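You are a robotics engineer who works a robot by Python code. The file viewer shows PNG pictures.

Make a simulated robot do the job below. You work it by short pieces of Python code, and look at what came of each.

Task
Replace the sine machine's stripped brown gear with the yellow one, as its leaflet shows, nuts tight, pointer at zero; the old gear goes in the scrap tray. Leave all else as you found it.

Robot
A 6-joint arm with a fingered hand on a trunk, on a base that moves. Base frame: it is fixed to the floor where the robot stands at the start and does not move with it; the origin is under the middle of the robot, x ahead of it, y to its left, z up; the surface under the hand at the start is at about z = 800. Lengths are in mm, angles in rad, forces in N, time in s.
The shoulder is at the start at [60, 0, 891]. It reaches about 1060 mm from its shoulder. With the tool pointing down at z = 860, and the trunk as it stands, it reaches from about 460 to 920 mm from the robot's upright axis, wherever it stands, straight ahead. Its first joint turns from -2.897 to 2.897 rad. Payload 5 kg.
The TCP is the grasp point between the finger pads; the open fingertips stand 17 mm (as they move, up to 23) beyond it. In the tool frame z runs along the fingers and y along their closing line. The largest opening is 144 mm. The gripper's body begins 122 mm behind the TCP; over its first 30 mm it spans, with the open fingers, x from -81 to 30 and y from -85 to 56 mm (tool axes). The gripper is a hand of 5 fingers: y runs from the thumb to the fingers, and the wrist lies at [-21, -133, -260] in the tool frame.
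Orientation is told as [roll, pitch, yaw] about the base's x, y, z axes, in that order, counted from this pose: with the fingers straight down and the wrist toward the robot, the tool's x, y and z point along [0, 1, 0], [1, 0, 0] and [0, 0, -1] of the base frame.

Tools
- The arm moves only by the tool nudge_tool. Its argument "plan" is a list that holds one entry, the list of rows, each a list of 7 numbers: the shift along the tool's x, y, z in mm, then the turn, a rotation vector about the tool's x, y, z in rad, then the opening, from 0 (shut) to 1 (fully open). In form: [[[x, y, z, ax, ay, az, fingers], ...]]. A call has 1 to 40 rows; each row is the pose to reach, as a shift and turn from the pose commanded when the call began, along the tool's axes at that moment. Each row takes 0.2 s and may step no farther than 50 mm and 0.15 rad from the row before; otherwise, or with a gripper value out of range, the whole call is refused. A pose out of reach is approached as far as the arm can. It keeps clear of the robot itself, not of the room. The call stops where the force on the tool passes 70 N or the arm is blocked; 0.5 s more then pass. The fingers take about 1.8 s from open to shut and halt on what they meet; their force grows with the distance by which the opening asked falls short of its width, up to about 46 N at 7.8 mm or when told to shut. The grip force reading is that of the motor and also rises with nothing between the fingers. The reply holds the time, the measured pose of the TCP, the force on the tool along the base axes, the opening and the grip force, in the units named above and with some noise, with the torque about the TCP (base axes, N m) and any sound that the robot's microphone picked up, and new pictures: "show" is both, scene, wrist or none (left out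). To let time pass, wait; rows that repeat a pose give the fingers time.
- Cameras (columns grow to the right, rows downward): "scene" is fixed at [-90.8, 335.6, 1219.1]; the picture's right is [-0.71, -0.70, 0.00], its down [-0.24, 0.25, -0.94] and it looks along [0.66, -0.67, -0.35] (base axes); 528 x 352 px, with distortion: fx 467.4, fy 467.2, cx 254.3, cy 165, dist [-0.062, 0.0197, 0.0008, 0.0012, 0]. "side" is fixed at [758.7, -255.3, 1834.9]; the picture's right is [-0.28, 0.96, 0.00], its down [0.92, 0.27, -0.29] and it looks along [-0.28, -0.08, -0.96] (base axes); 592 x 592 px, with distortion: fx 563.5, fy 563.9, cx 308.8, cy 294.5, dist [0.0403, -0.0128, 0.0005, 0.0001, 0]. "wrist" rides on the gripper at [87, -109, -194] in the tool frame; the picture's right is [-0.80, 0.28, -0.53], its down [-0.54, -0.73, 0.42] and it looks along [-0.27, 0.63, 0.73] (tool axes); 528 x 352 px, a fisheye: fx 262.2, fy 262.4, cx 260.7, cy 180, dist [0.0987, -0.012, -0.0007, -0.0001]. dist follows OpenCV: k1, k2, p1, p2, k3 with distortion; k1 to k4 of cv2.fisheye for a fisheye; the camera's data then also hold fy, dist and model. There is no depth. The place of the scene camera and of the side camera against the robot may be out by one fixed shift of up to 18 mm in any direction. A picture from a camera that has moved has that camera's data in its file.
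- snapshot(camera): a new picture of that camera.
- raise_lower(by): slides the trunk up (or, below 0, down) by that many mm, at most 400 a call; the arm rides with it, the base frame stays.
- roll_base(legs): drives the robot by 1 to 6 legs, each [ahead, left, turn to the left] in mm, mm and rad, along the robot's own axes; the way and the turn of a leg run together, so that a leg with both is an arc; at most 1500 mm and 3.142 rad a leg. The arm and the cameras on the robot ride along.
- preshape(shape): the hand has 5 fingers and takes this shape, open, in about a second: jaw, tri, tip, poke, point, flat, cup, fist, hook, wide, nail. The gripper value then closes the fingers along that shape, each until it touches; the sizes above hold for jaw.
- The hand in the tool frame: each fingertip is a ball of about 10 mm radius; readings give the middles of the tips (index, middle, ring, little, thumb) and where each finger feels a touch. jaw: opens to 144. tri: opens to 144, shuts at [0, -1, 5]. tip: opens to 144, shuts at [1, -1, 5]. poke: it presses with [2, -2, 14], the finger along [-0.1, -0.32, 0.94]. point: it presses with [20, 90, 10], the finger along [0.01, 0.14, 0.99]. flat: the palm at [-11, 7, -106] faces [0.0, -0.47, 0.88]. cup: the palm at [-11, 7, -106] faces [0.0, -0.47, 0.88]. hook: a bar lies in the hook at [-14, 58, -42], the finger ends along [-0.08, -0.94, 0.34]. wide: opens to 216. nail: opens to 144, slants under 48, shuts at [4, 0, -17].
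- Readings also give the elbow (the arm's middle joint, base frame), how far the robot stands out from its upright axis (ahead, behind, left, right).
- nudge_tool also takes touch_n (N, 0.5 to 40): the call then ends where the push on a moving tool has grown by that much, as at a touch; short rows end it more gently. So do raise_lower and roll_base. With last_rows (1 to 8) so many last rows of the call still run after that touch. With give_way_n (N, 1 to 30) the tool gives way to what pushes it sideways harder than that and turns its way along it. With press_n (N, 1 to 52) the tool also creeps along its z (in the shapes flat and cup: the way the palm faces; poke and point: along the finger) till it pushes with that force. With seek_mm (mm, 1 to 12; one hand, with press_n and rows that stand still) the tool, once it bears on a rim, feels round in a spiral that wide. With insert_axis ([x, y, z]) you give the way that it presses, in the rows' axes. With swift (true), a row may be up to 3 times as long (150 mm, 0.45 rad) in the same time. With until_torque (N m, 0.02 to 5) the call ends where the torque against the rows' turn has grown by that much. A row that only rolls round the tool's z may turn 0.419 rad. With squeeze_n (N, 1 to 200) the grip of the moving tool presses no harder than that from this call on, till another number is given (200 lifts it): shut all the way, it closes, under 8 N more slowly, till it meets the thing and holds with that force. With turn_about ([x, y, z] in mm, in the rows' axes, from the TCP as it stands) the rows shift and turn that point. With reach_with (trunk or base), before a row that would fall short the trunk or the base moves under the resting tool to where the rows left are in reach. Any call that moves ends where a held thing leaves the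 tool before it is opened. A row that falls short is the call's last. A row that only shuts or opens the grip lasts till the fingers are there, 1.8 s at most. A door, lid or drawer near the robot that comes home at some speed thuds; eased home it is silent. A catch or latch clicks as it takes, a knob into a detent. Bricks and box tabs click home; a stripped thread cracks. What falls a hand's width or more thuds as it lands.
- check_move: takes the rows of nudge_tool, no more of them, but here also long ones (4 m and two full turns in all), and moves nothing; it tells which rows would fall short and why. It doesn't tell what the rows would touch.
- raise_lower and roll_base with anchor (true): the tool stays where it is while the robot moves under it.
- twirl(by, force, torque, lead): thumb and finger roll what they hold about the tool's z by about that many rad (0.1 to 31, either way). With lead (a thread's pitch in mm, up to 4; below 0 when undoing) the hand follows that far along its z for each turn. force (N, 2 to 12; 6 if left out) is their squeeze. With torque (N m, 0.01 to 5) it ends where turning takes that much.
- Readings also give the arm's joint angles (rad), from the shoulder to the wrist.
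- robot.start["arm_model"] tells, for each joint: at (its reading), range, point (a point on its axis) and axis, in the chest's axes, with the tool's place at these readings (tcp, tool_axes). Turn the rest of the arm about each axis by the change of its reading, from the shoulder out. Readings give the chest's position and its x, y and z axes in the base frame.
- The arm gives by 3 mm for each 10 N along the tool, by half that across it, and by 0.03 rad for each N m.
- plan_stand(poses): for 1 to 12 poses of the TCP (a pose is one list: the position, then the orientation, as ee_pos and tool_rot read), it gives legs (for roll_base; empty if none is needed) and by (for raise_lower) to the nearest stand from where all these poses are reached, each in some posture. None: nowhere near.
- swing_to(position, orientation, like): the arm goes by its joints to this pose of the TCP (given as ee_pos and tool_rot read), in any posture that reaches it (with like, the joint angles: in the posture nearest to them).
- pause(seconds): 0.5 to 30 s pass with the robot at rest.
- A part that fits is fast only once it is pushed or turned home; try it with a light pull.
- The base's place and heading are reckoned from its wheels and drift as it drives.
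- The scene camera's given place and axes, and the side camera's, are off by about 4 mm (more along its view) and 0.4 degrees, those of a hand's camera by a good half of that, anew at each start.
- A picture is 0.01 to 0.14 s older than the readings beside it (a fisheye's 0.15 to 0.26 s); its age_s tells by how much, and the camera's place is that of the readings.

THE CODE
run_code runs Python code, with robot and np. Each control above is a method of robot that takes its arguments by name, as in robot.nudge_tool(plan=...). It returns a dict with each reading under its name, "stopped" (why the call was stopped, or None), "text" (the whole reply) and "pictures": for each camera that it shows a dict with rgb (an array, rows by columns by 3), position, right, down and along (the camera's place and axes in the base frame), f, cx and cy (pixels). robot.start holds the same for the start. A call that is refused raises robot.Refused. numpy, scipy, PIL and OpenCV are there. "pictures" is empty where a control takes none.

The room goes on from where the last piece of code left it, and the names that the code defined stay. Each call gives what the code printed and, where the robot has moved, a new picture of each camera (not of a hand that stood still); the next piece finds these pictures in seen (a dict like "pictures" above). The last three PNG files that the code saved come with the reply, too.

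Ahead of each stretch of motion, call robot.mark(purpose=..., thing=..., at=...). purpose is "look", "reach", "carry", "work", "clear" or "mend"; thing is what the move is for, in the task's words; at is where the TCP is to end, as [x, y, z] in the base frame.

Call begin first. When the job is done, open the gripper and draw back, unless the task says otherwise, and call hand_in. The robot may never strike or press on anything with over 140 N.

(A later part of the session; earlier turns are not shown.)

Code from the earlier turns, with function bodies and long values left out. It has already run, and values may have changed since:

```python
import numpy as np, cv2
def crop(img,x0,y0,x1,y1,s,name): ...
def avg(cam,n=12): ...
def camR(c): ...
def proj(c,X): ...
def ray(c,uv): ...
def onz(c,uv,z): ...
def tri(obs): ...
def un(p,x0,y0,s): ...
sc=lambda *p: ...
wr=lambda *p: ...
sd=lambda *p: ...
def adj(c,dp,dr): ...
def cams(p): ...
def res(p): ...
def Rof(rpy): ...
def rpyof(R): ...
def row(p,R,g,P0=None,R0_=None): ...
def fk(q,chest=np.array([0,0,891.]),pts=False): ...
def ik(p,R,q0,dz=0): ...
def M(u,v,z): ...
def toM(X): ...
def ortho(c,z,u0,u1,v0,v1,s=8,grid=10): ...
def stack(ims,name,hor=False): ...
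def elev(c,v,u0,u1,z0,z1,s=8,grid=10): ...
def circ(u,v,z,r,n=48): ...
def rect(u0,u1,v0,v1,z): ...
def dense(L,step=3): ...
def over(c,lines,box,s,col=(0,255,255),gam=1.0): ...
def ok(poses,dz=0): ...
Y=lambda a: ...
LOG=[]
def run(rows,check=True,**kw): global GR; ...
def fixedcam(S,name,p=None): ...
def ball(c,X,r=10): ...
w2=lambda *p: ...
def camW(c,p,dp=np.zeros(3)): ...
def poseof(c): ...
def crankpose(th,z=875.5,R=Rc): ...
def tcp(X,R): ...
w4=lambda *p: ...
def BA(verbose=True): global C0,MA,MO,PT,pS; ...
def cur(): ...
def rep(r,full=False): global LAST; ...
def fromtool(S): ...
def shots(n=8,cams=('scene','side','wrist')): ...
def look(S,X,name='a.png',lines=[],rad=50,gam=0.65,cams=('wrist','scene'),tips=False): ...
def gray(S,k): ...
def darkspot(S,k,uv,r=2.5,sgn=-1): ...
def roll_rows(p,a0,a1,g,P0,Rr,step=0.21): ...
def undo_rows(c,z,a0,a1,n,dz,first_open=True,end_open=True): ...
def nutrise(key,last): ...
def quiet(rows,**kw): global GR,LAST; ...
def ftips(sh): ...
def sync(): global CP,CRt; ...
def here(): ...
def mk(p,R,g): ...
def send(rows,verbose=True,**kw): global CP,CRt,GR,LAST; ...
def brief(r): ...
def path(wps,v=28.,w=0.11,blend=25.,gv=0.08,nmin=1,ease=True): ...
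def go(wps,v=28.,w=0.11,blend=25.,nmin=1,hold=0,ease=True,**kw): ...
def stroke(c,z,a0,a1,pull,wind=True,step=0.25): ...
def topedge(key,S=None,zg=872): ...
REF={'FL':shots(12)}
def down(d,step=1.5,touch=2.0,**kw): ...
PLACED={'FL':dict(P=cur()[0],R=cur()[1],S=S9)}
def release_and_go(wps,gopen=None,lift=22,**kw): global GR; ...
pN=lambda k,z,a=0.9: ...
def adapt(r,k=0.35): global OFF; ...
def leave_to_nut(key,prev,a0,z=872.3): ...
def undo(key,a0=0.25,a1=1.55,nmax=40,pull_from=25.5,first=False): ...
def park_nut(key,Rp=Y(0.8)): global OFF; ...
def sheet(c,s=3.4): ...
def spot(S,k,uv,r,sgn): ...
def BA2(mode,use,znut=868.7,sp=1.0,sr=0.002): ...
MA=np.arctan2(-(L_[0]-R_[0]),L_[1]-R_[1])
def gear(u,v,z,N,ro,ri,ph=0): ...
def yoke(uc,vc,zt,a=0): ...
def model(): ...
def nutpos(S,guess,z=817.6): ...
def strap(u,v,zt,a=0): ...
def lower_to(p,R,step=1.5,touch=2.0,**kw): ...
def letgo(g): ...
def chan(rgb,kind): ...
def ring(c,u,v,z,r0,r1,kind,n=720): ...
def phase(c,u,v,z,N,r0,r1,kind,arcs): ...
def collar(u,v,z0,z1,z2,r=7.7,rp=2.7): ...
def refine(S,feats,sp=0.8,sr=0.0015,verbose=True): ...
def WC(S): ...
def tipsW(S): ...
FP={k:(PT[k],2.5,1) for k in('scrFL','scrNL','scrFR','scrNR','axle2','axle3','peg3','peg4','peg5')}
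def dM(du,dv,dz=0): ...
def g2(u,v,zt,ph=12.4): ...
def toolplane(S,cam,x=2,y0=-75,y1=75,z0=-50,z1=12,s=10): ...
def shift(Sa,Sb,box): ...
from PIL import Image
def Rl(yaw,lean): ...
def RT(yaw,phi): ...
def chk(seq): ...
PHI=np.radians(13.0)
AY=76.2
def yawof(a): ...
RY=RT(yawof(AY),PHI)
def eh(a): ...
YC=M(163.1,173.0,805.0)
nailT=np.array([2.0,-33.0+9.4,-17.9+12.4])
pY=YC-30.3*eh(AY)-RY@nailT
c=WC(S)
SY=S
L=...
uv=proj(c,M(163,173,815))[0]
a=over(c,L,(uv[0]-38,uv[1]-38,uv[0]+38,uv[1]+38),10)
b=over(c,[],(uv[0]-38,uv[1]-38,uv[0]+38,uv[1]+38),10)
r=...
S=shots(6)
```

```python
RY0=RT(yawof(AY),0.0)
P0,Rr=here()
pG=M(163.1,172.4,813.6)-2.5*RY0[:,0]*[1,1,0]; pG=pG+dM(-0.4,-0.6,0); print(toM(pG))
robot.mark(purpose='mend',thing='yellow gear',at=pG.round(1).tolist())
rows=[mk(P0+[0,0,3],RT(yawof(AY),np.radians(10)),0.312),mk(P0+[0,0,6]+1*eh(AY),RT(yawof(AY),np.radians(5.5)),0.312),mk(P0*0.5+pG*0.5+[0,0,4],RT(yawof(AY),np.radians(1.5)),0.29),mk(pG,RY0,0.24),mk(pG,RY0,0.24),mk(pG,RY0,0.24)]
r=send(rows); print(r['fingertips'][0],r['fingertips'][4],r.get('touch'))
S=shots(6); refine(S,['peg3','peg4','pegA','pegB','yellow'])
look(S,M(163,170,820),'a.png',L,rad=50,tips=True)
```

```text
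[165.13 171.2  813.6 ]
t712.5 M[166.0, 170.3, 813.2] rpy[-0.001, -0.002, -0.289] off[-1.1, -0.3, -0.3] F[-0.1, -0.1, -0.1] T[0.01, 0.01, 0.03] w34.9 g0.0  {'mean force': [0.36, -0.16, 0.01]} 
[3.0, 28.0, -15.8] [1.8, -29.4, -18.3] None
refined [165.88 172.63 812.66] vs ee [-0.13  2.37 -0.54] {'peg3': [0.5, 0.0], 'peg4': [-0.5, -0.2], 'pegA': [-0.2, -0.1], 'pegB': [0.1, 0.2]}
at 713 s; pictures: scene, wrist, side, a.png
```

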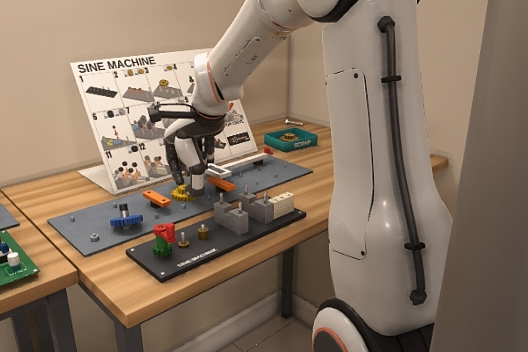

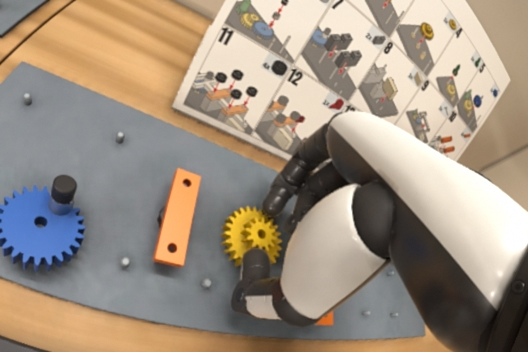

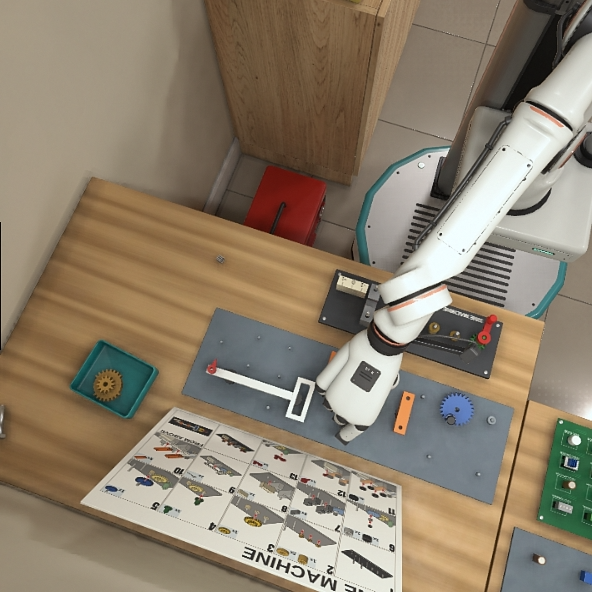

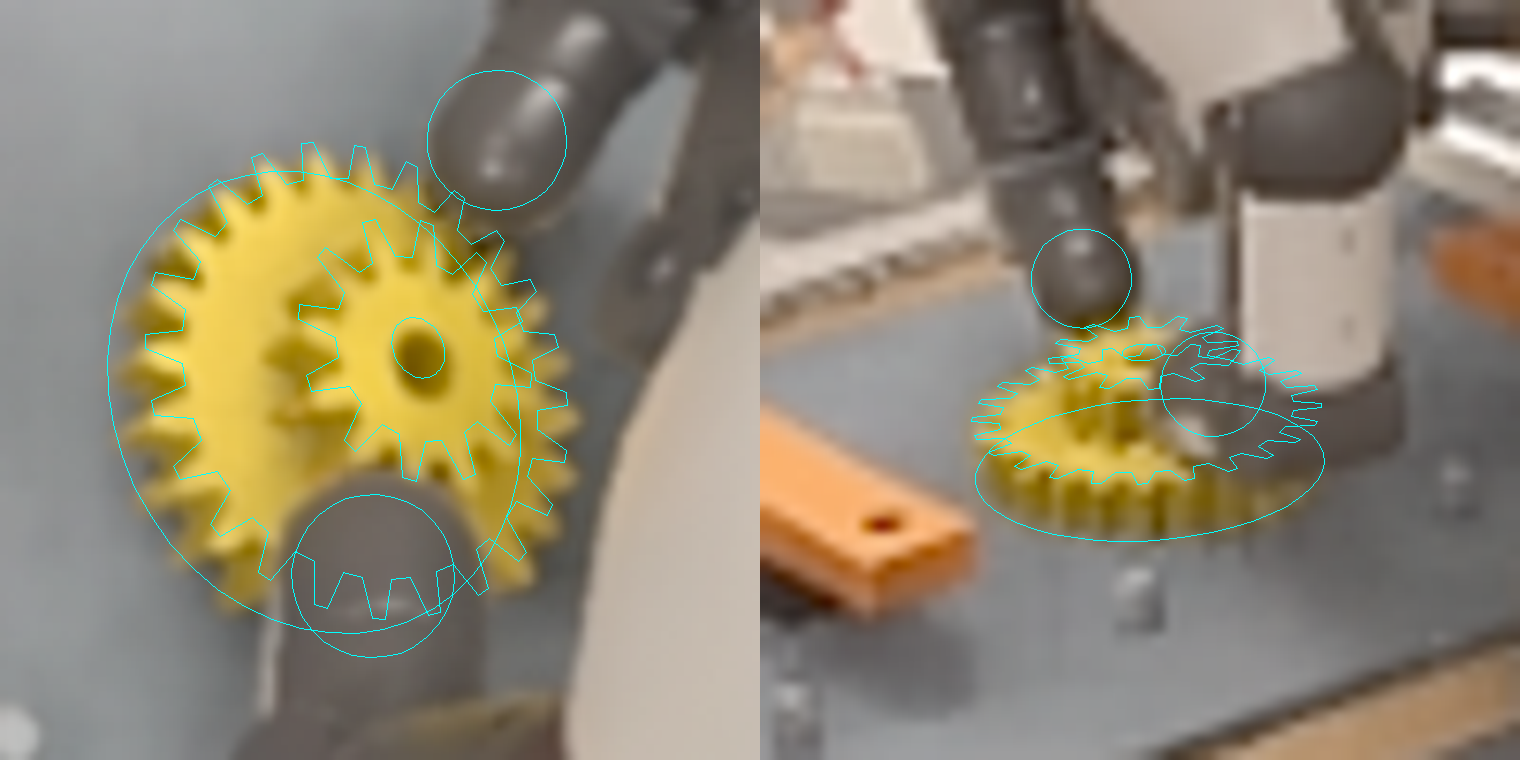

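```python
P0,Rr=here()
r=send([mk(P0,Rr,0),mk(P0,Rr,0)],squeeze_n=6); print(r['fingertips'][0],r['fingertips'][4])
S1=shots(5); refine(S1,['peg3','peg4','pegA','pegB'])
look(S1,M(163,170,820),'a.png',[],rad=50,tips=True)
if r.get('touch') and r['touch'][0] and r['touch'][4]:
    robot.mark(purpose='carry',thing='yellow gear',at=M(42,1,822).round(1).tolist())
    r=send([mk(P0+[0,0,d],Rr,0) for d in (1,2.5,4,4,4,4,4)]); print(r['fingertips'][0],r['fingertips'][4])
    S=shots(5); refine(S,['peg3','peg4','pegA','pegB'])
    look(S,M(163,170,824),'b.png',[],rad=50,tips=True)
```

```text
t714.0 M[166.3, 170.0, 813.8] rpy[-0.001, -0.003, -0.289] off[-1.4, -0.6, 0.3] F[-0.4, 1.0, 2.9] T[0.01, 0.03, 0.03] w22.3 g6.0 [[1.6, 13.6, -10.5], [0.8, -16.5, -9.2]] {'mean force': [0.05, 0.31, 0.84]} 
[4.7, 20.0, -15.9] [3.1, -24.2, -18.0]
refined [165.97 171.88 814.16] vs ee [-0.36  1.91  0.36] {'pegA': [0.1, -0.2], 'pegB': [-0.0, 0.0]}
t715.6 M[165.7, 170.9, 815.9] rpy[-0.001, -0.002, -0.289] off[-0.4, -0.0, -1.6] F[0.6, 1.2, -0.4] T[-0.03, 0.04, -0.02] w22.5 g5.7 [[0.8, 14.2, -7.9], [1.5, -17.0, -7.7]] {'mean force': [-0.19, -0.08, -0.36]} 
[4.7, 20.0, -15.9] [3.2, -23.5, -17.7]
refined [165.6  172.76 816.26] vs ee [-0.08  1.82  0.36] {'peg3': [0.8, 0.0], 'peg4': [-0.7, -0.1], 'pegA': [-0.3, -0.2], 'pegB': [0.3, 0.1]}
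at 716 s; pictures: scene, wrist, side, a.png, b.png
```

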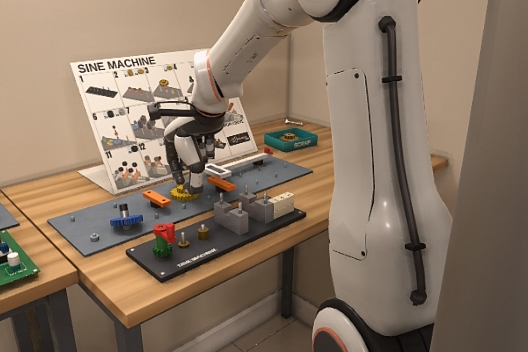

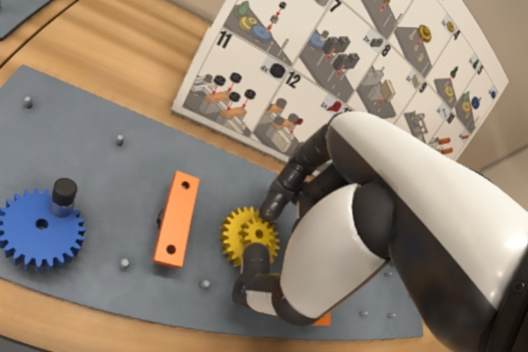

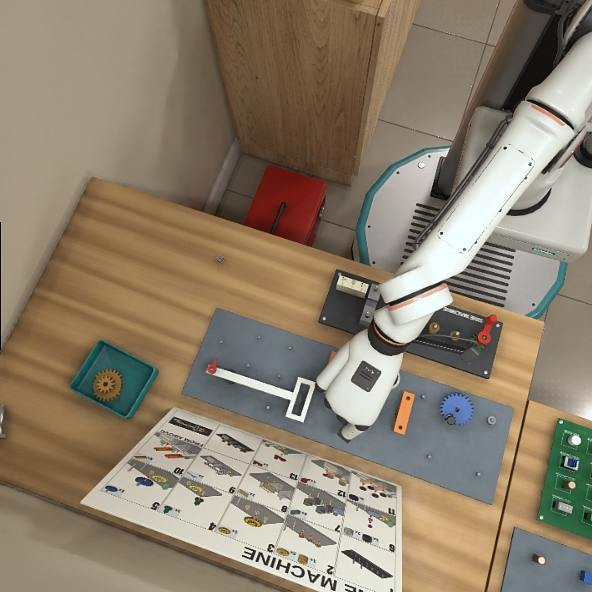

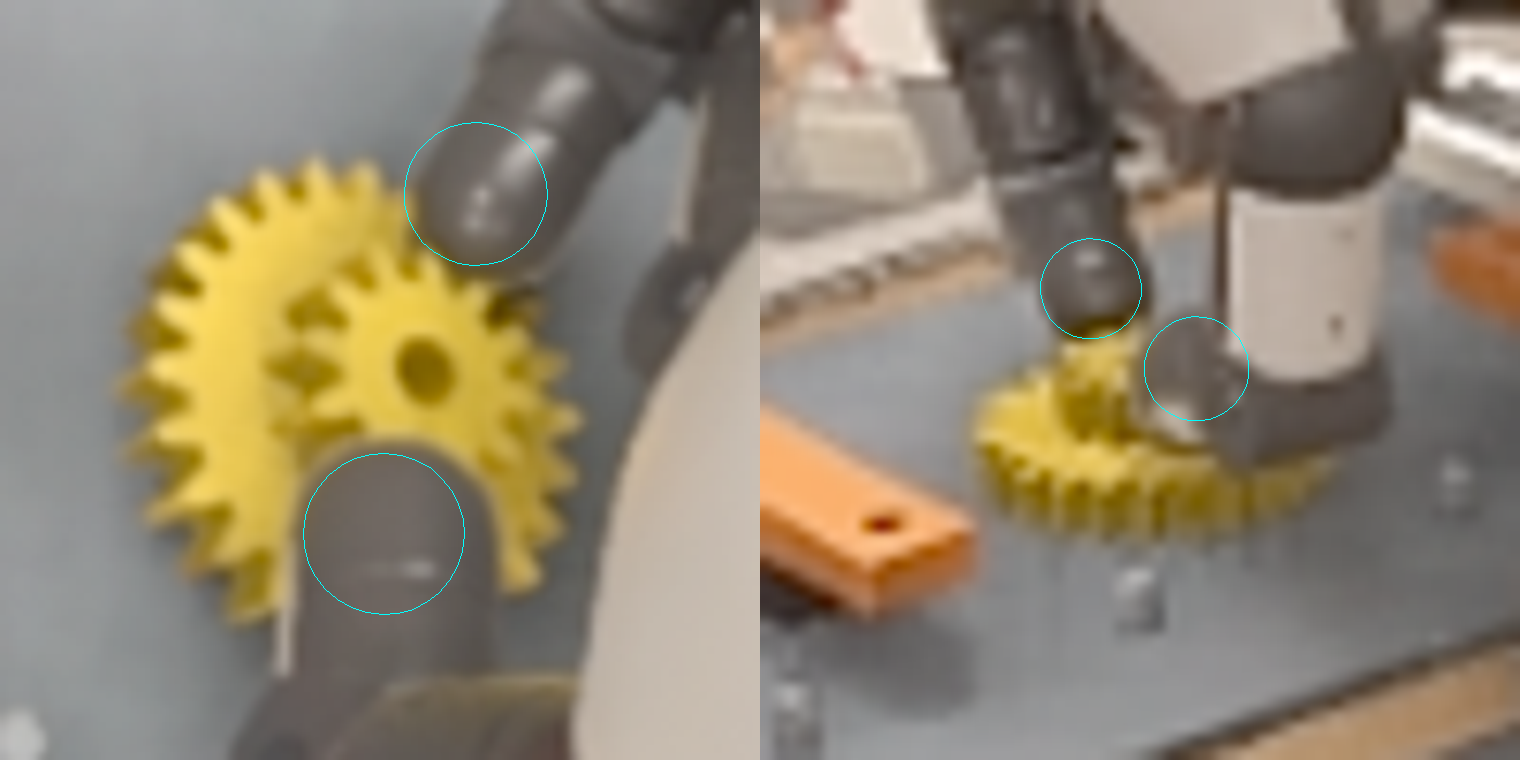

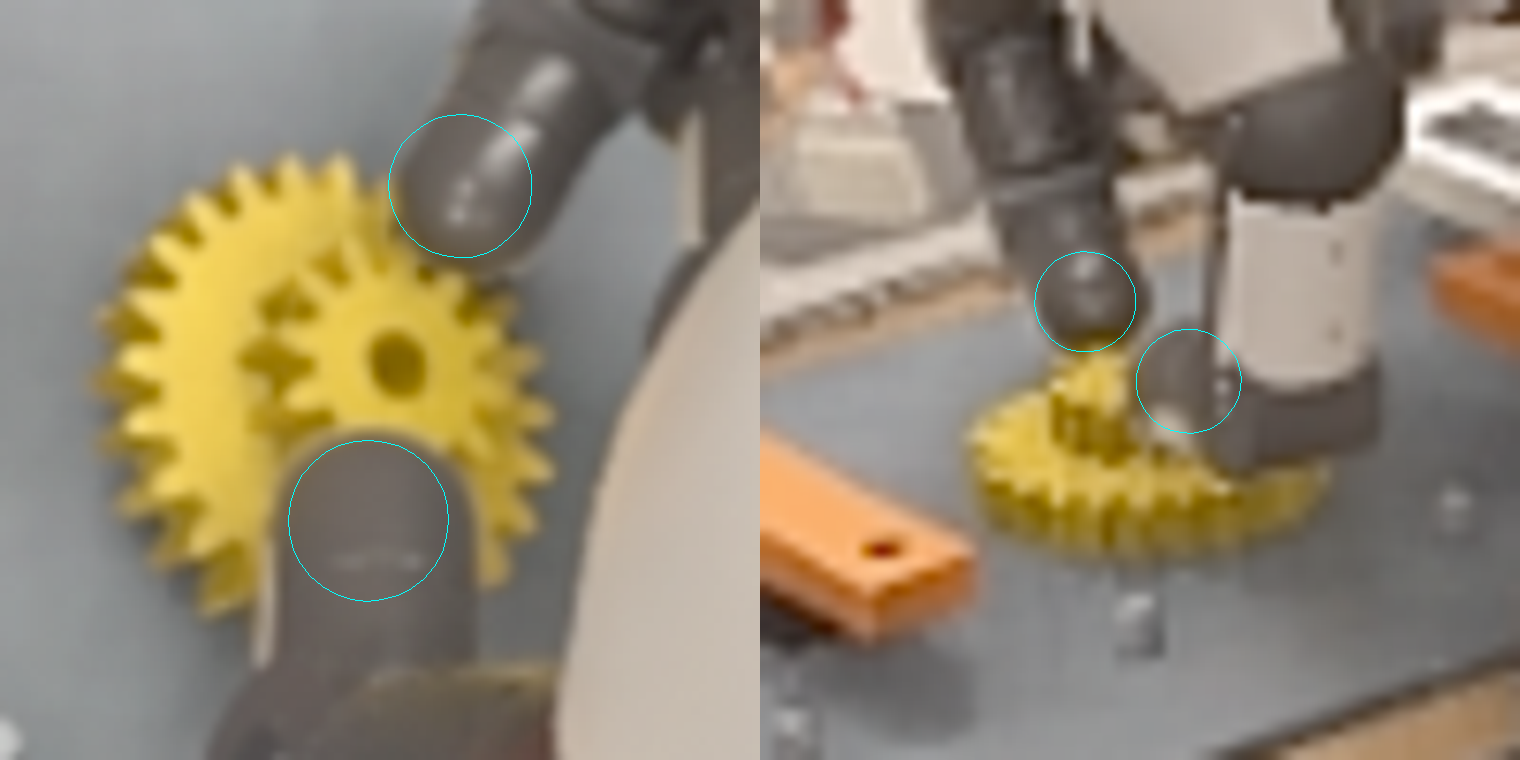

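```python
def ycent(S,cam):
    c_=WC(S) if cam=='wrist' else fixedcam(S,cam)
    return c_
def shift(A,B,cam,box,kind='yellow'):
    x0,y0,x1,y1=box; a=chan(A[cam]['rgb'],kind)[y0:y1,x0:x1]; g=chan(B[cam]['rgb'],kind)
    yy,xx=np.mgrid[y0:y1,x0:x1].astype(np.float32)
    f=lambda d:(cv2.remap(g,xx+np.float32(d[0]),yy+np.float32(d[1]),cv2.INTER_CUBIC)*d[2]-a).ravel()
    best=min(((np.sum(f([i,j,1])**2),i,j) for i in np.arange(-4,4.1,0.1) for j in np.arange(-4,4.1,0.1)))
    return round(best[1],1),round(best[2],1)
print('grip->lift: wrist',shift(S1,S,'wrist',(216,205,243,258)),'scene',shift(S1,S,'scene',(166,186,183,203)))
S2=S
P0,Rr=here()
r=send([mk(P0+[0,0,d],Rr,0) for d in (1.5,3,4,4,4,4,4)]); print(r['fingertips'][0],r['fingertips'][4])
S=shots(5); refine(S,['peg3','peg4','pegA','pegB'])
print('lift2: wrist',shift(S2,S,'wrist',(216,205,243,258)),'scene',shift(S2,S,'scene',(166,186,183,203)))
look(S,M(163,170,824),'b.png',[],rad=50,tips=True)
```

```text
grip->lift: wrist (np.float64(-1.5), np.float64(0.2)) scene (np.float64(-0.5), np.float64(-0.4))
t717.1 M[166.5, 173.1, 820.7] rpy[-0.001, -0.002, -0.289] off[1.7, -0.9, -0.8] F[0.6, -0.5, 0.1] T[0.01, 0.03, 0.0] w22.5 g6.4 [[0.8, 13.2, -8.4], [0.9, -16.7, -8.2]] {'mean force': [0.19, 0.07, -0.37]} 
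[4.7, 20.0, -15.9] [3.2, -23.5, -17.7]
refined [166.12 172.93 820.65] vs ee [-0.37 -0.15 -0.05] {'peg3': [0.5, 0.0], 'peg4': [-0.5, 0.0], 'pegA': [-0.2, -0.2], 'pegB': [0.1, 0.1]}
lift2: wrist (np.float64(-0.1), np.float64(0.0)) scene (np.float64(-0.1), np.float64(-1.6))
at 717 s; pictures: scene, wrist, side, b.png
```

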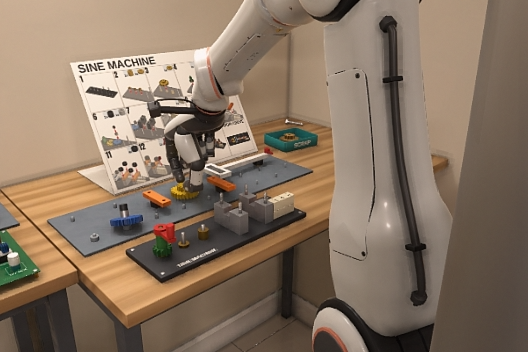

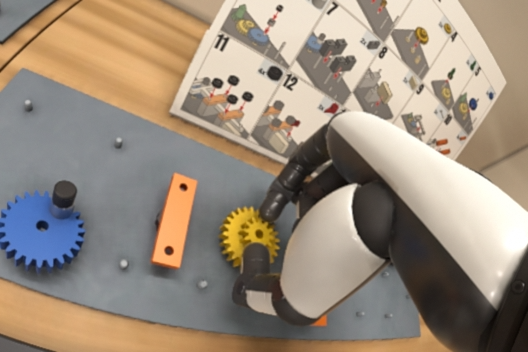

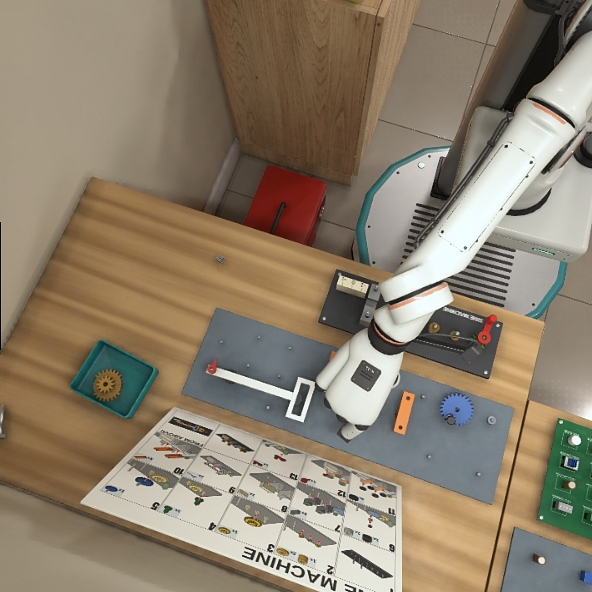

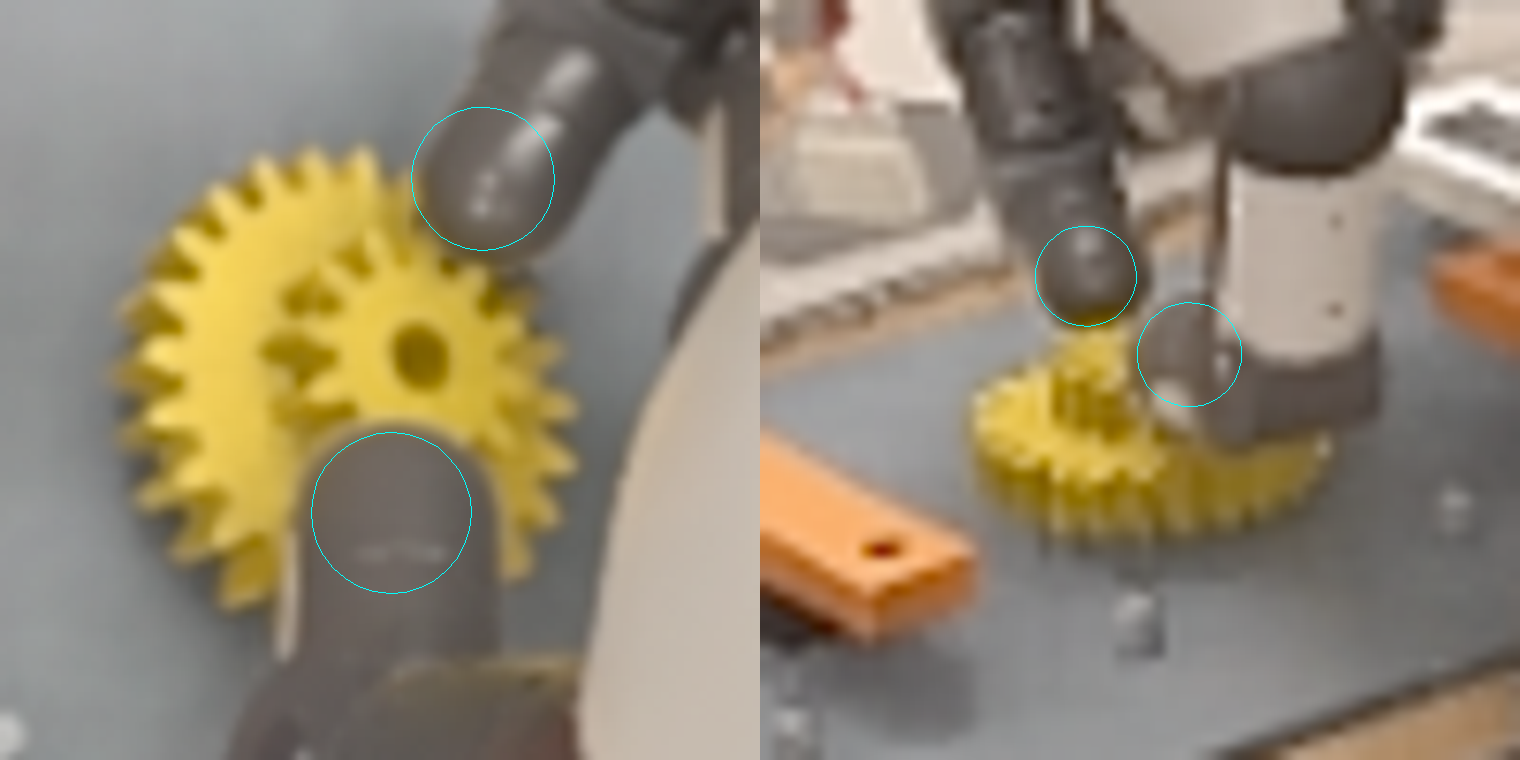

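```python
c=WC(S)
q=spot(S,'wrist',(259,233),3.5,FP['yellow'][2]); print(q,FP['yellow'])
zt=S['Pr'][2]+9.4
X=onz(c,q[0],zt); X=np.ravel(X); print(toM(X)); HY=(X-S['Pr'])@S['Rr']; print('top centre in tool',HY)
u_,v_,_=toM(X)
print('large',phase(c,u_,v_,zt-10.7,24,25,28,'yellow',[(100,170),(130,230),(100,230)]),phase(c,u_,v_,zt-10.7,24,25,28,'R',[(100,170),(130,230),(100,230),(300,370)]))
print('small',phase(c,u_,v_,zt,12,12,15,'R',[(100,220),(300,400)]))
c0=WC(SY); print('ref',phase(c0,163.3,172.8,815,24,25,28,'R',[(100,170),(130,230),(100,230)]),phase(c0,163.3,172.8,825.7,12,12,15,'R',[(130,300)]))
cs=fixedcam(dict(S,side=avg('side',8)),'side'); 
L=[gear(u_,v_,zt,12,15.4,10.7,np.radians(1)),gear(u_,v_,zt-10.7,24,28.5,24,np.radians(8.7)),circ(u_,v_,zt-20.7,28.5),circ(u_,v_,zt,3.5)]
look(S,X,'a.png',L,rad=42)
```

```text
(array([258.35, 233.22]), np.float32(42.191124)) (array([ 634.08, -194.95,  825.69]), 2.5, -1)
[163.38 172.64 830.05]
top centre in tool [ 2.58 -0.93 -9.4 ]
large [(8.6, 9.0), (9.2, 10.9), (9.0, 10.2)] [(8.2, 25.3), (9.1, 30.3), (8.8, 28.8), (8.3, 11.8)]
small [(2.1, 17.5), (0.6, 11.0)]
ref [(7.7, 25.5), (8.1, 29.0), (8.0, 27.6)] [(1.6, 19.8)]
at 717 s; pictures: a.png
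```

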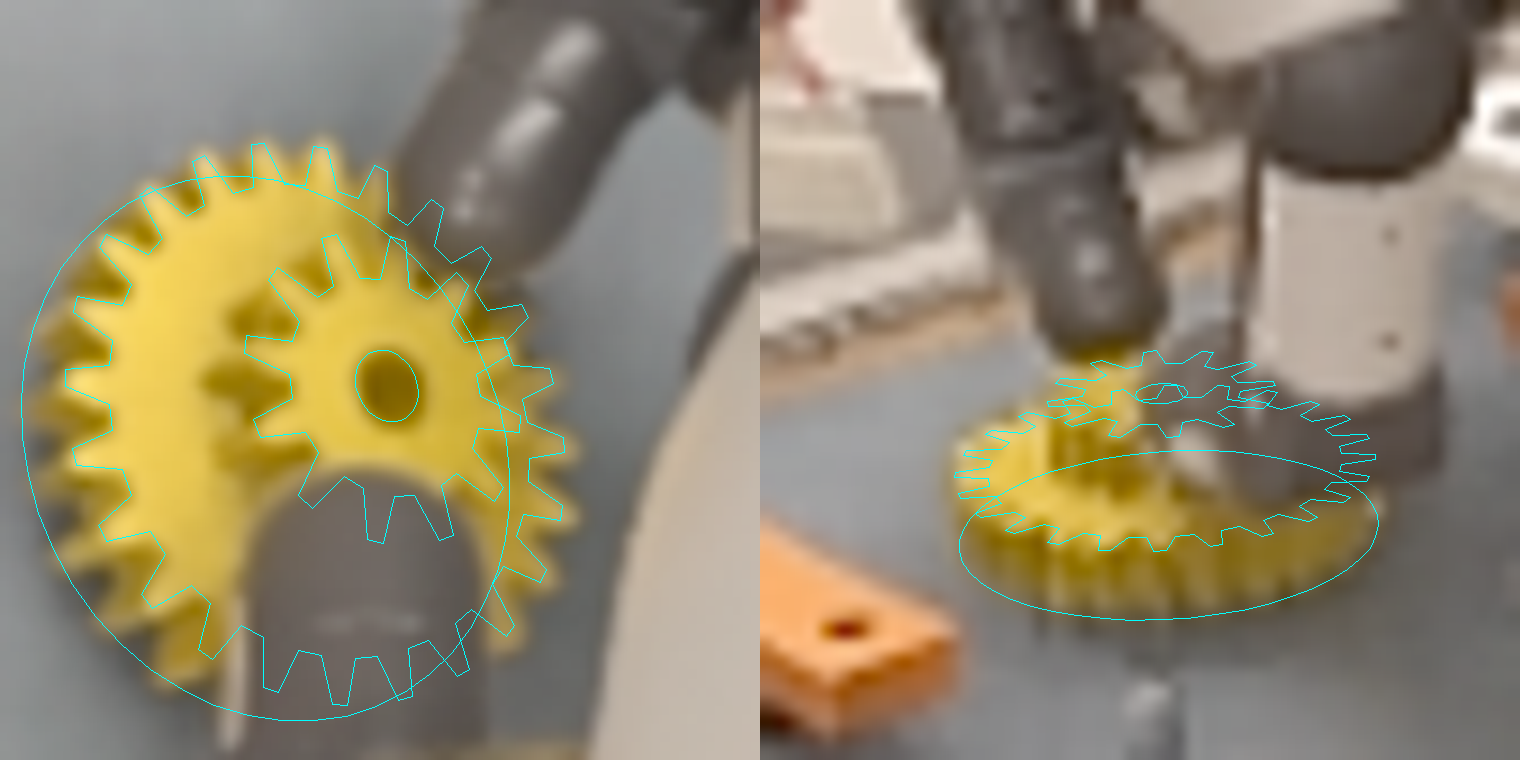

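```python
print('green side',phase(cs,0,0,823,12,11.5,14.5,'G',[(-50,170)]))
HY=np.array([2.6,-1.0,-9.4])
RA=Y(yawof(122.0))
def tcpY(u,v,zbot,R): return M(u,v,zbot+20.7)-R@HY
P0,Rr=here()
pA=tcpY(41.0,0,836.3,RA); print(toM(pA))
r=go([(P0+[0,0,18],Rr,0,9),(M(135,145,851),Y(-0.2),0,18),(M(80,65,851),Y(0.25),0,20),(pA+dM(4,6,2),RA,0,12),(pA,RA,0,5)],v=20,hold=2,blend=15)
print(r['fingertips'][0],r['fingertips'][4])
S=shots(6); refine(S,['scrFL','scrNL','axle3'])
c=WC(S); print('in hand',shift(S2,S,'wrist',(216,205,243,258)))
q=spot(S,'wrist',(259,233),3.5,-1); zt=S['Pr'][2]+9.4; X=np.ravel(onz(c,q[0],zt)); u_,v_,_=toM(X); print(toM(X),(X-S['Pr'])@S['Rr'])
print('large',phase(c,u_,v_,zt-10.7,24,25,28,'R',[(150,220),(170,280)]))
L=[gear(u_,v_,zt,12,15.4,10.7,np.radians(1+46)),gear(u_,v_,zt-10.7,24,28.5,24,np.radians(9.7)),circ(u_,v_,zt-20.7,28.5),circ(40.6,0,834,3),circ(40.6,0,813.5,3),gear(0,0,823,12,15.4,10.7,np.radians(-3))]
look(S,M(30,0,835),'a.png',L,rad=55)
```

```text
green side [(28.7, 3.7)]
[ 42.68   2.23 847.6 ]
t721.4 M[41.7, 1.5, 848.0] rpy[0.008, -0.002, 0.511] off[-0.8, 1.5, 0.5] F[0.1, -0.7, -0.3] T[0.02, 0.01, -0.03] w21.7 g6.1 [[1.2, 14.1, -7.6], [0.3, -16.6, -7.4]] {'mean force': [0.22, -0.53, -0.26]} 
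[3.8, 19.9, -14.8] [3.2, -23.5, -17.7]
refined [ 42.5    1.46 847.66] vs ee [ 0.76 -0.07 -0.34] {'scrFL': [0.1, 0.1], 'scrNL': [-0.1, 0.0]}
in hand (np.float64(-0.9), np.float64(0.3))
[ 39.82  -0.96 857.06] [ 3.61 -0.63 -9.38]
large [(8.6, 12.4), (9.3, 18.3)]
at 721 s; pictures: scene, wrist, side, a.png
```

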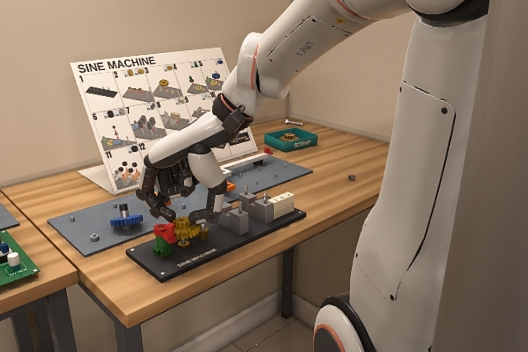

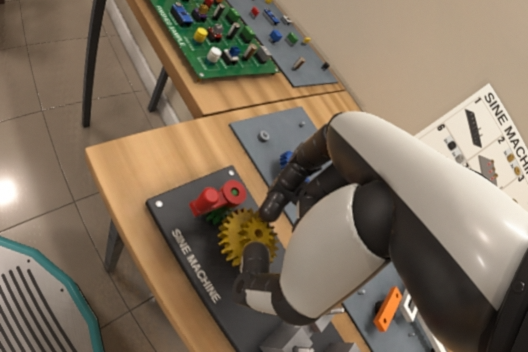

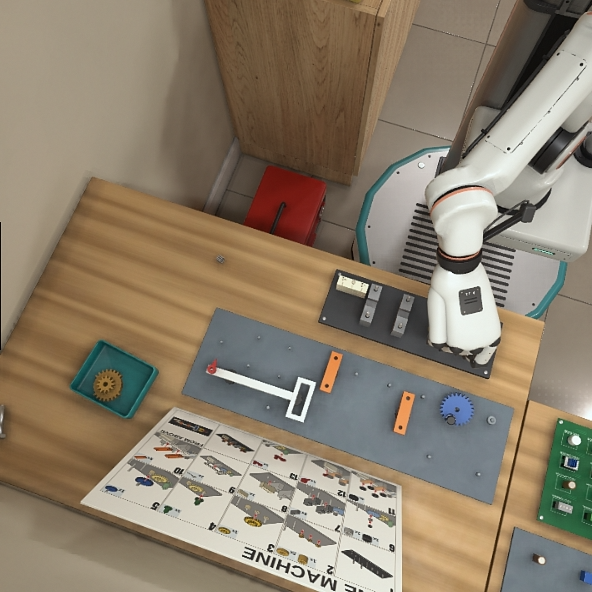

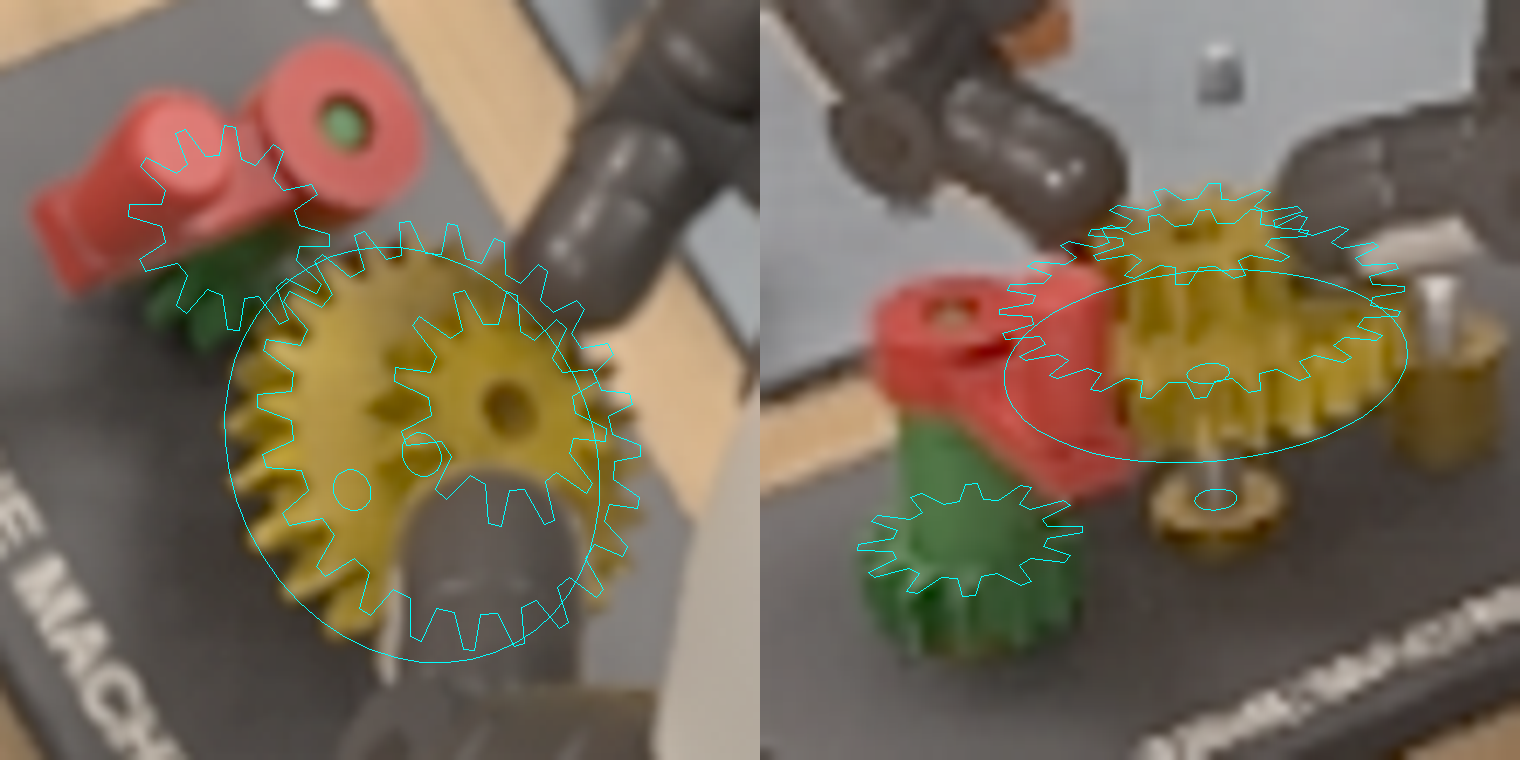

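```python
P0,Rr=here(); RA=Y(yawof(121.5))
p=P0+dM(-0.1,0.6,0)
rows=[mk(p+[0,0,0.3],RA,0)]+[mk(p-[0,0,d],RA,0) for d in (0.8,2,3.5,5.5,8,10.5,12.5,14,16,18.5,21,22.5)]
r=send(rows,touch_n=2.2); print(r['fingertips'][0],r['fingertips'][4])
S=shots(5); refine(S,['scrFL','scrNL','axle3'])
print('in hand',shift(S2,S,'wrist',(216,205,243,258)))
look(S,M(30,0,825),'a.png',[],rad=55)
```

```text
t724.5 M[42.3, 2.4, 825.5] rpy[0.0, -0.003, 0.503] off[-0.6, 0.8, 0.5] F[0.5, -0.2, -0.6] T[0.03, -0.04, 0.03] w20.6 g5.9 [[1.1, 13.4, -7.0], [2.5, -17.0, -6.7]]  
[3.6, 20.2, -15.7] [2.5, -23.4, -16.5]
refined [ 42.5    2.77 826.42] vs ee [0.2  0.41 0.92] {'scrFL': [0.2, 0.1], 'scrNL': [-0.1, -0.1]}
in hand (np.float64(-2.0), np.float64(0.1))
at 725 s; pictures: scene, wrist, side, a.png
```

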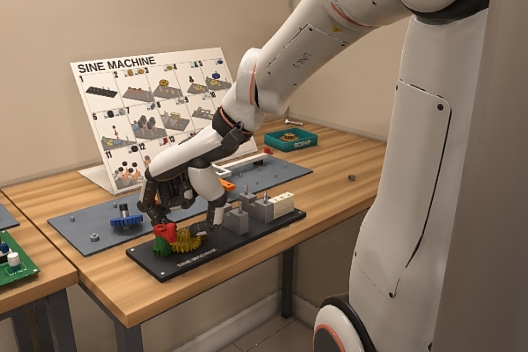

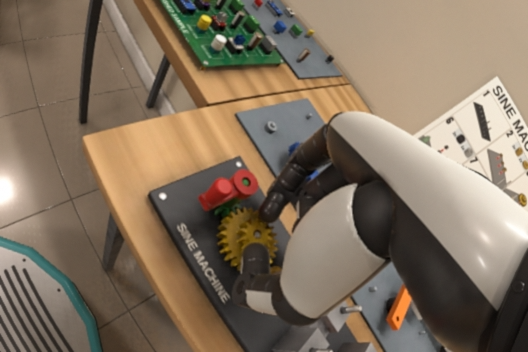

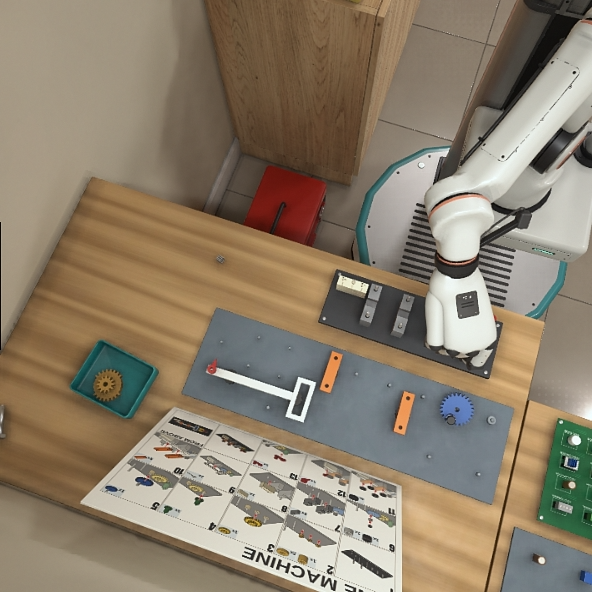

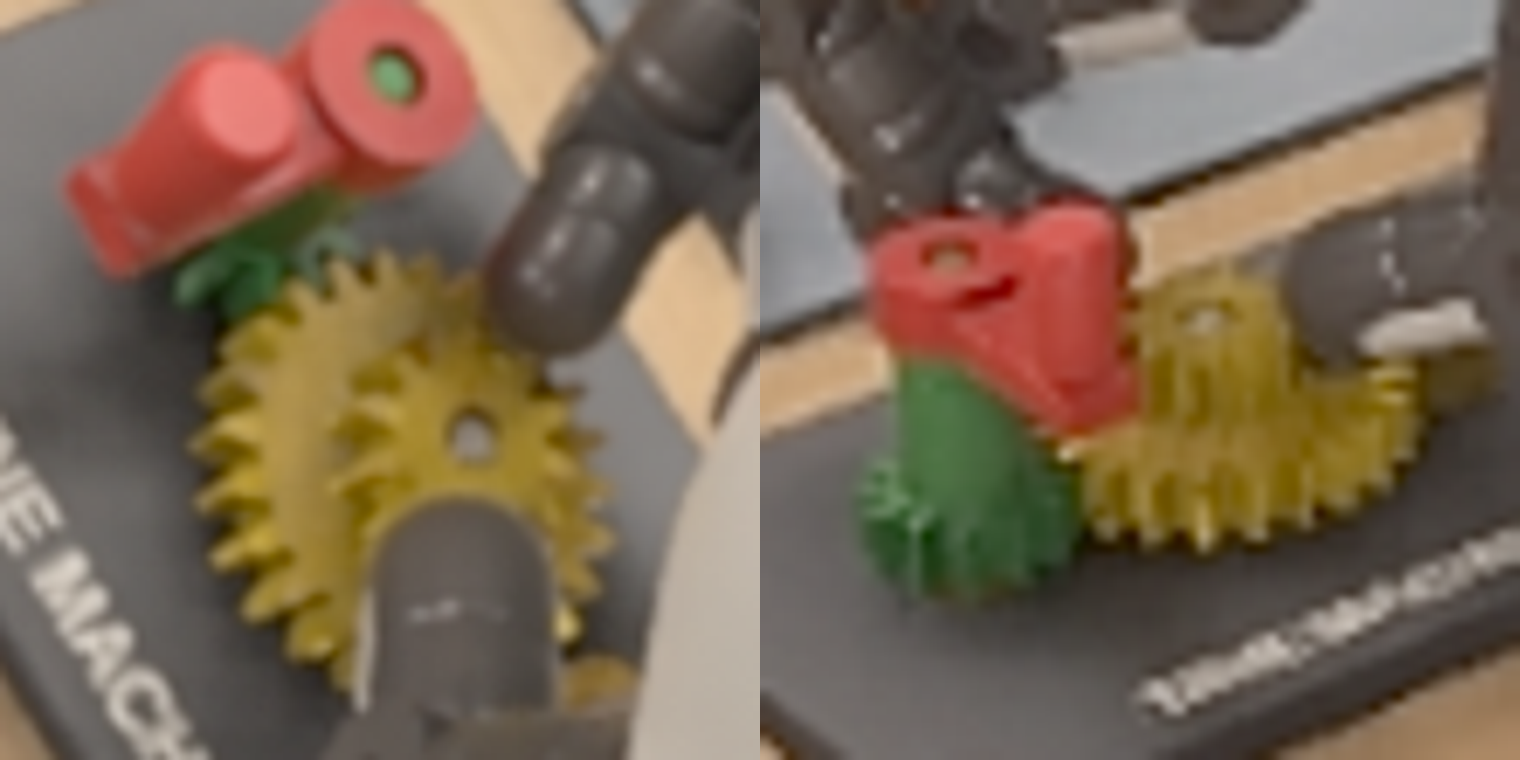

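```python
print(type(REF['blue']),REF['blue'].keys() if hasattr(REF['blue'],'keys') else '',type(PLACED['blue']),PLACED['blue'].keys() if hasattr(PLACED['blue'],'keys') else len(PLACED['blue']))
for L_ in LOG:
    if 641<L_['clock']<655: print(round(L_['clock'],1),toM(np.array(L_['ee_pos'])).round(1),L_['contact_force'],L_.get('mean force'),L_['wrist_torque'],L_.get('touch'))
A=REF['blue']; B=PLACED['blue']
if not isinstance(B,dict): B=[b for b in B if isinstance(b,dict)][0]
if 'wrist' not in B: B=[b for b in B.values() if isinstance(b,dict) and 'wrist' in b][0]
ims=[Image.fromarray(x['wrist']['rgb']).crop((185,150,315,290)).resize((650,700),Image.BICUBIC) for x in (A,B)]
stack(ims,'a.png',True)
cy=WC(S2); cs=fixedcam(S,'side')
a=over(cy,[],(0,165,110,285),6); b=ortho(cs,820,-40,50,80,170,s=8)
uv=proj(fixedcam(S2,'scene'),M(4,125,825))[0]
d_=over(fixedcam(S2,'scene'),[],(uv[0]-26,uv[1]-26,uv[0]+26,uv[1]+26),14)
stack([a,d_],'b.png',True); b.save('c.png')
```

```text
<class 'dict'> dict_keys(['scene', 'side', 'wrist', 'P', 'R', 'tips', 'Pr', 'Rr']) <class 'dict'> dict_keys(['P', 'R', 'S', 'S2'])
642.5 [ 81.7   1.2 835. ] [-0.7, 0.2, 0.4] None [-0.01, 0.01, -0.01] None
644.0 [ 81.3   0.7 835.2] [-1.6, 1.2, 0.3] [-0.56, -0.16, -0.03] [0.03, 0.02, -0.01] [[-1.0, 26.7, 6.2], None, None, None, [-0.1, -29.7, 4.2]]
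646.2 [ 81.1   1.7 854.5] [-0.6, 0.8, 0.2] None [0.01, 0.0, 0.0] [[-0.1, 28.0, 6.3], None, None, None, [-0.4, -29.5, 5.0]]
649.5 [  3.8 126.3 828.5] [0.9, 0.4, -0.8] [-0.03, -0.32, -0.34] [-0.02, -0.03, 0.0] [[0.2, 27.6, 5.2], None, None, None, [-0.7, -30.0, 4.8]]
651.6 [  4.3 126.5 823.7] [0.5, 0.8, -0.1] None [0.02, 0.04, 0.0] [[0.0, 27.7, 6.2], None, None, None, [-0.7, -29.8, 5.3]]
652.2 [  4.1 126.4 823.7] [-0.6, 0.6, -0.5] [-0.04, 0.33, -0.12] [0.01, 0.01, 0.0] [[-1.1, 27.8, 6.0], None, None, None, [-0.6, -29.4, 4.5]]
653.7 [  4.3 126.5 823.8] [0.2, 0.8, -0.3] [0.02, 0.13, -0.12] [-0.01, 0.0, 0.02] None
at 725 s; pictures: a.png, b.png, c.png
```

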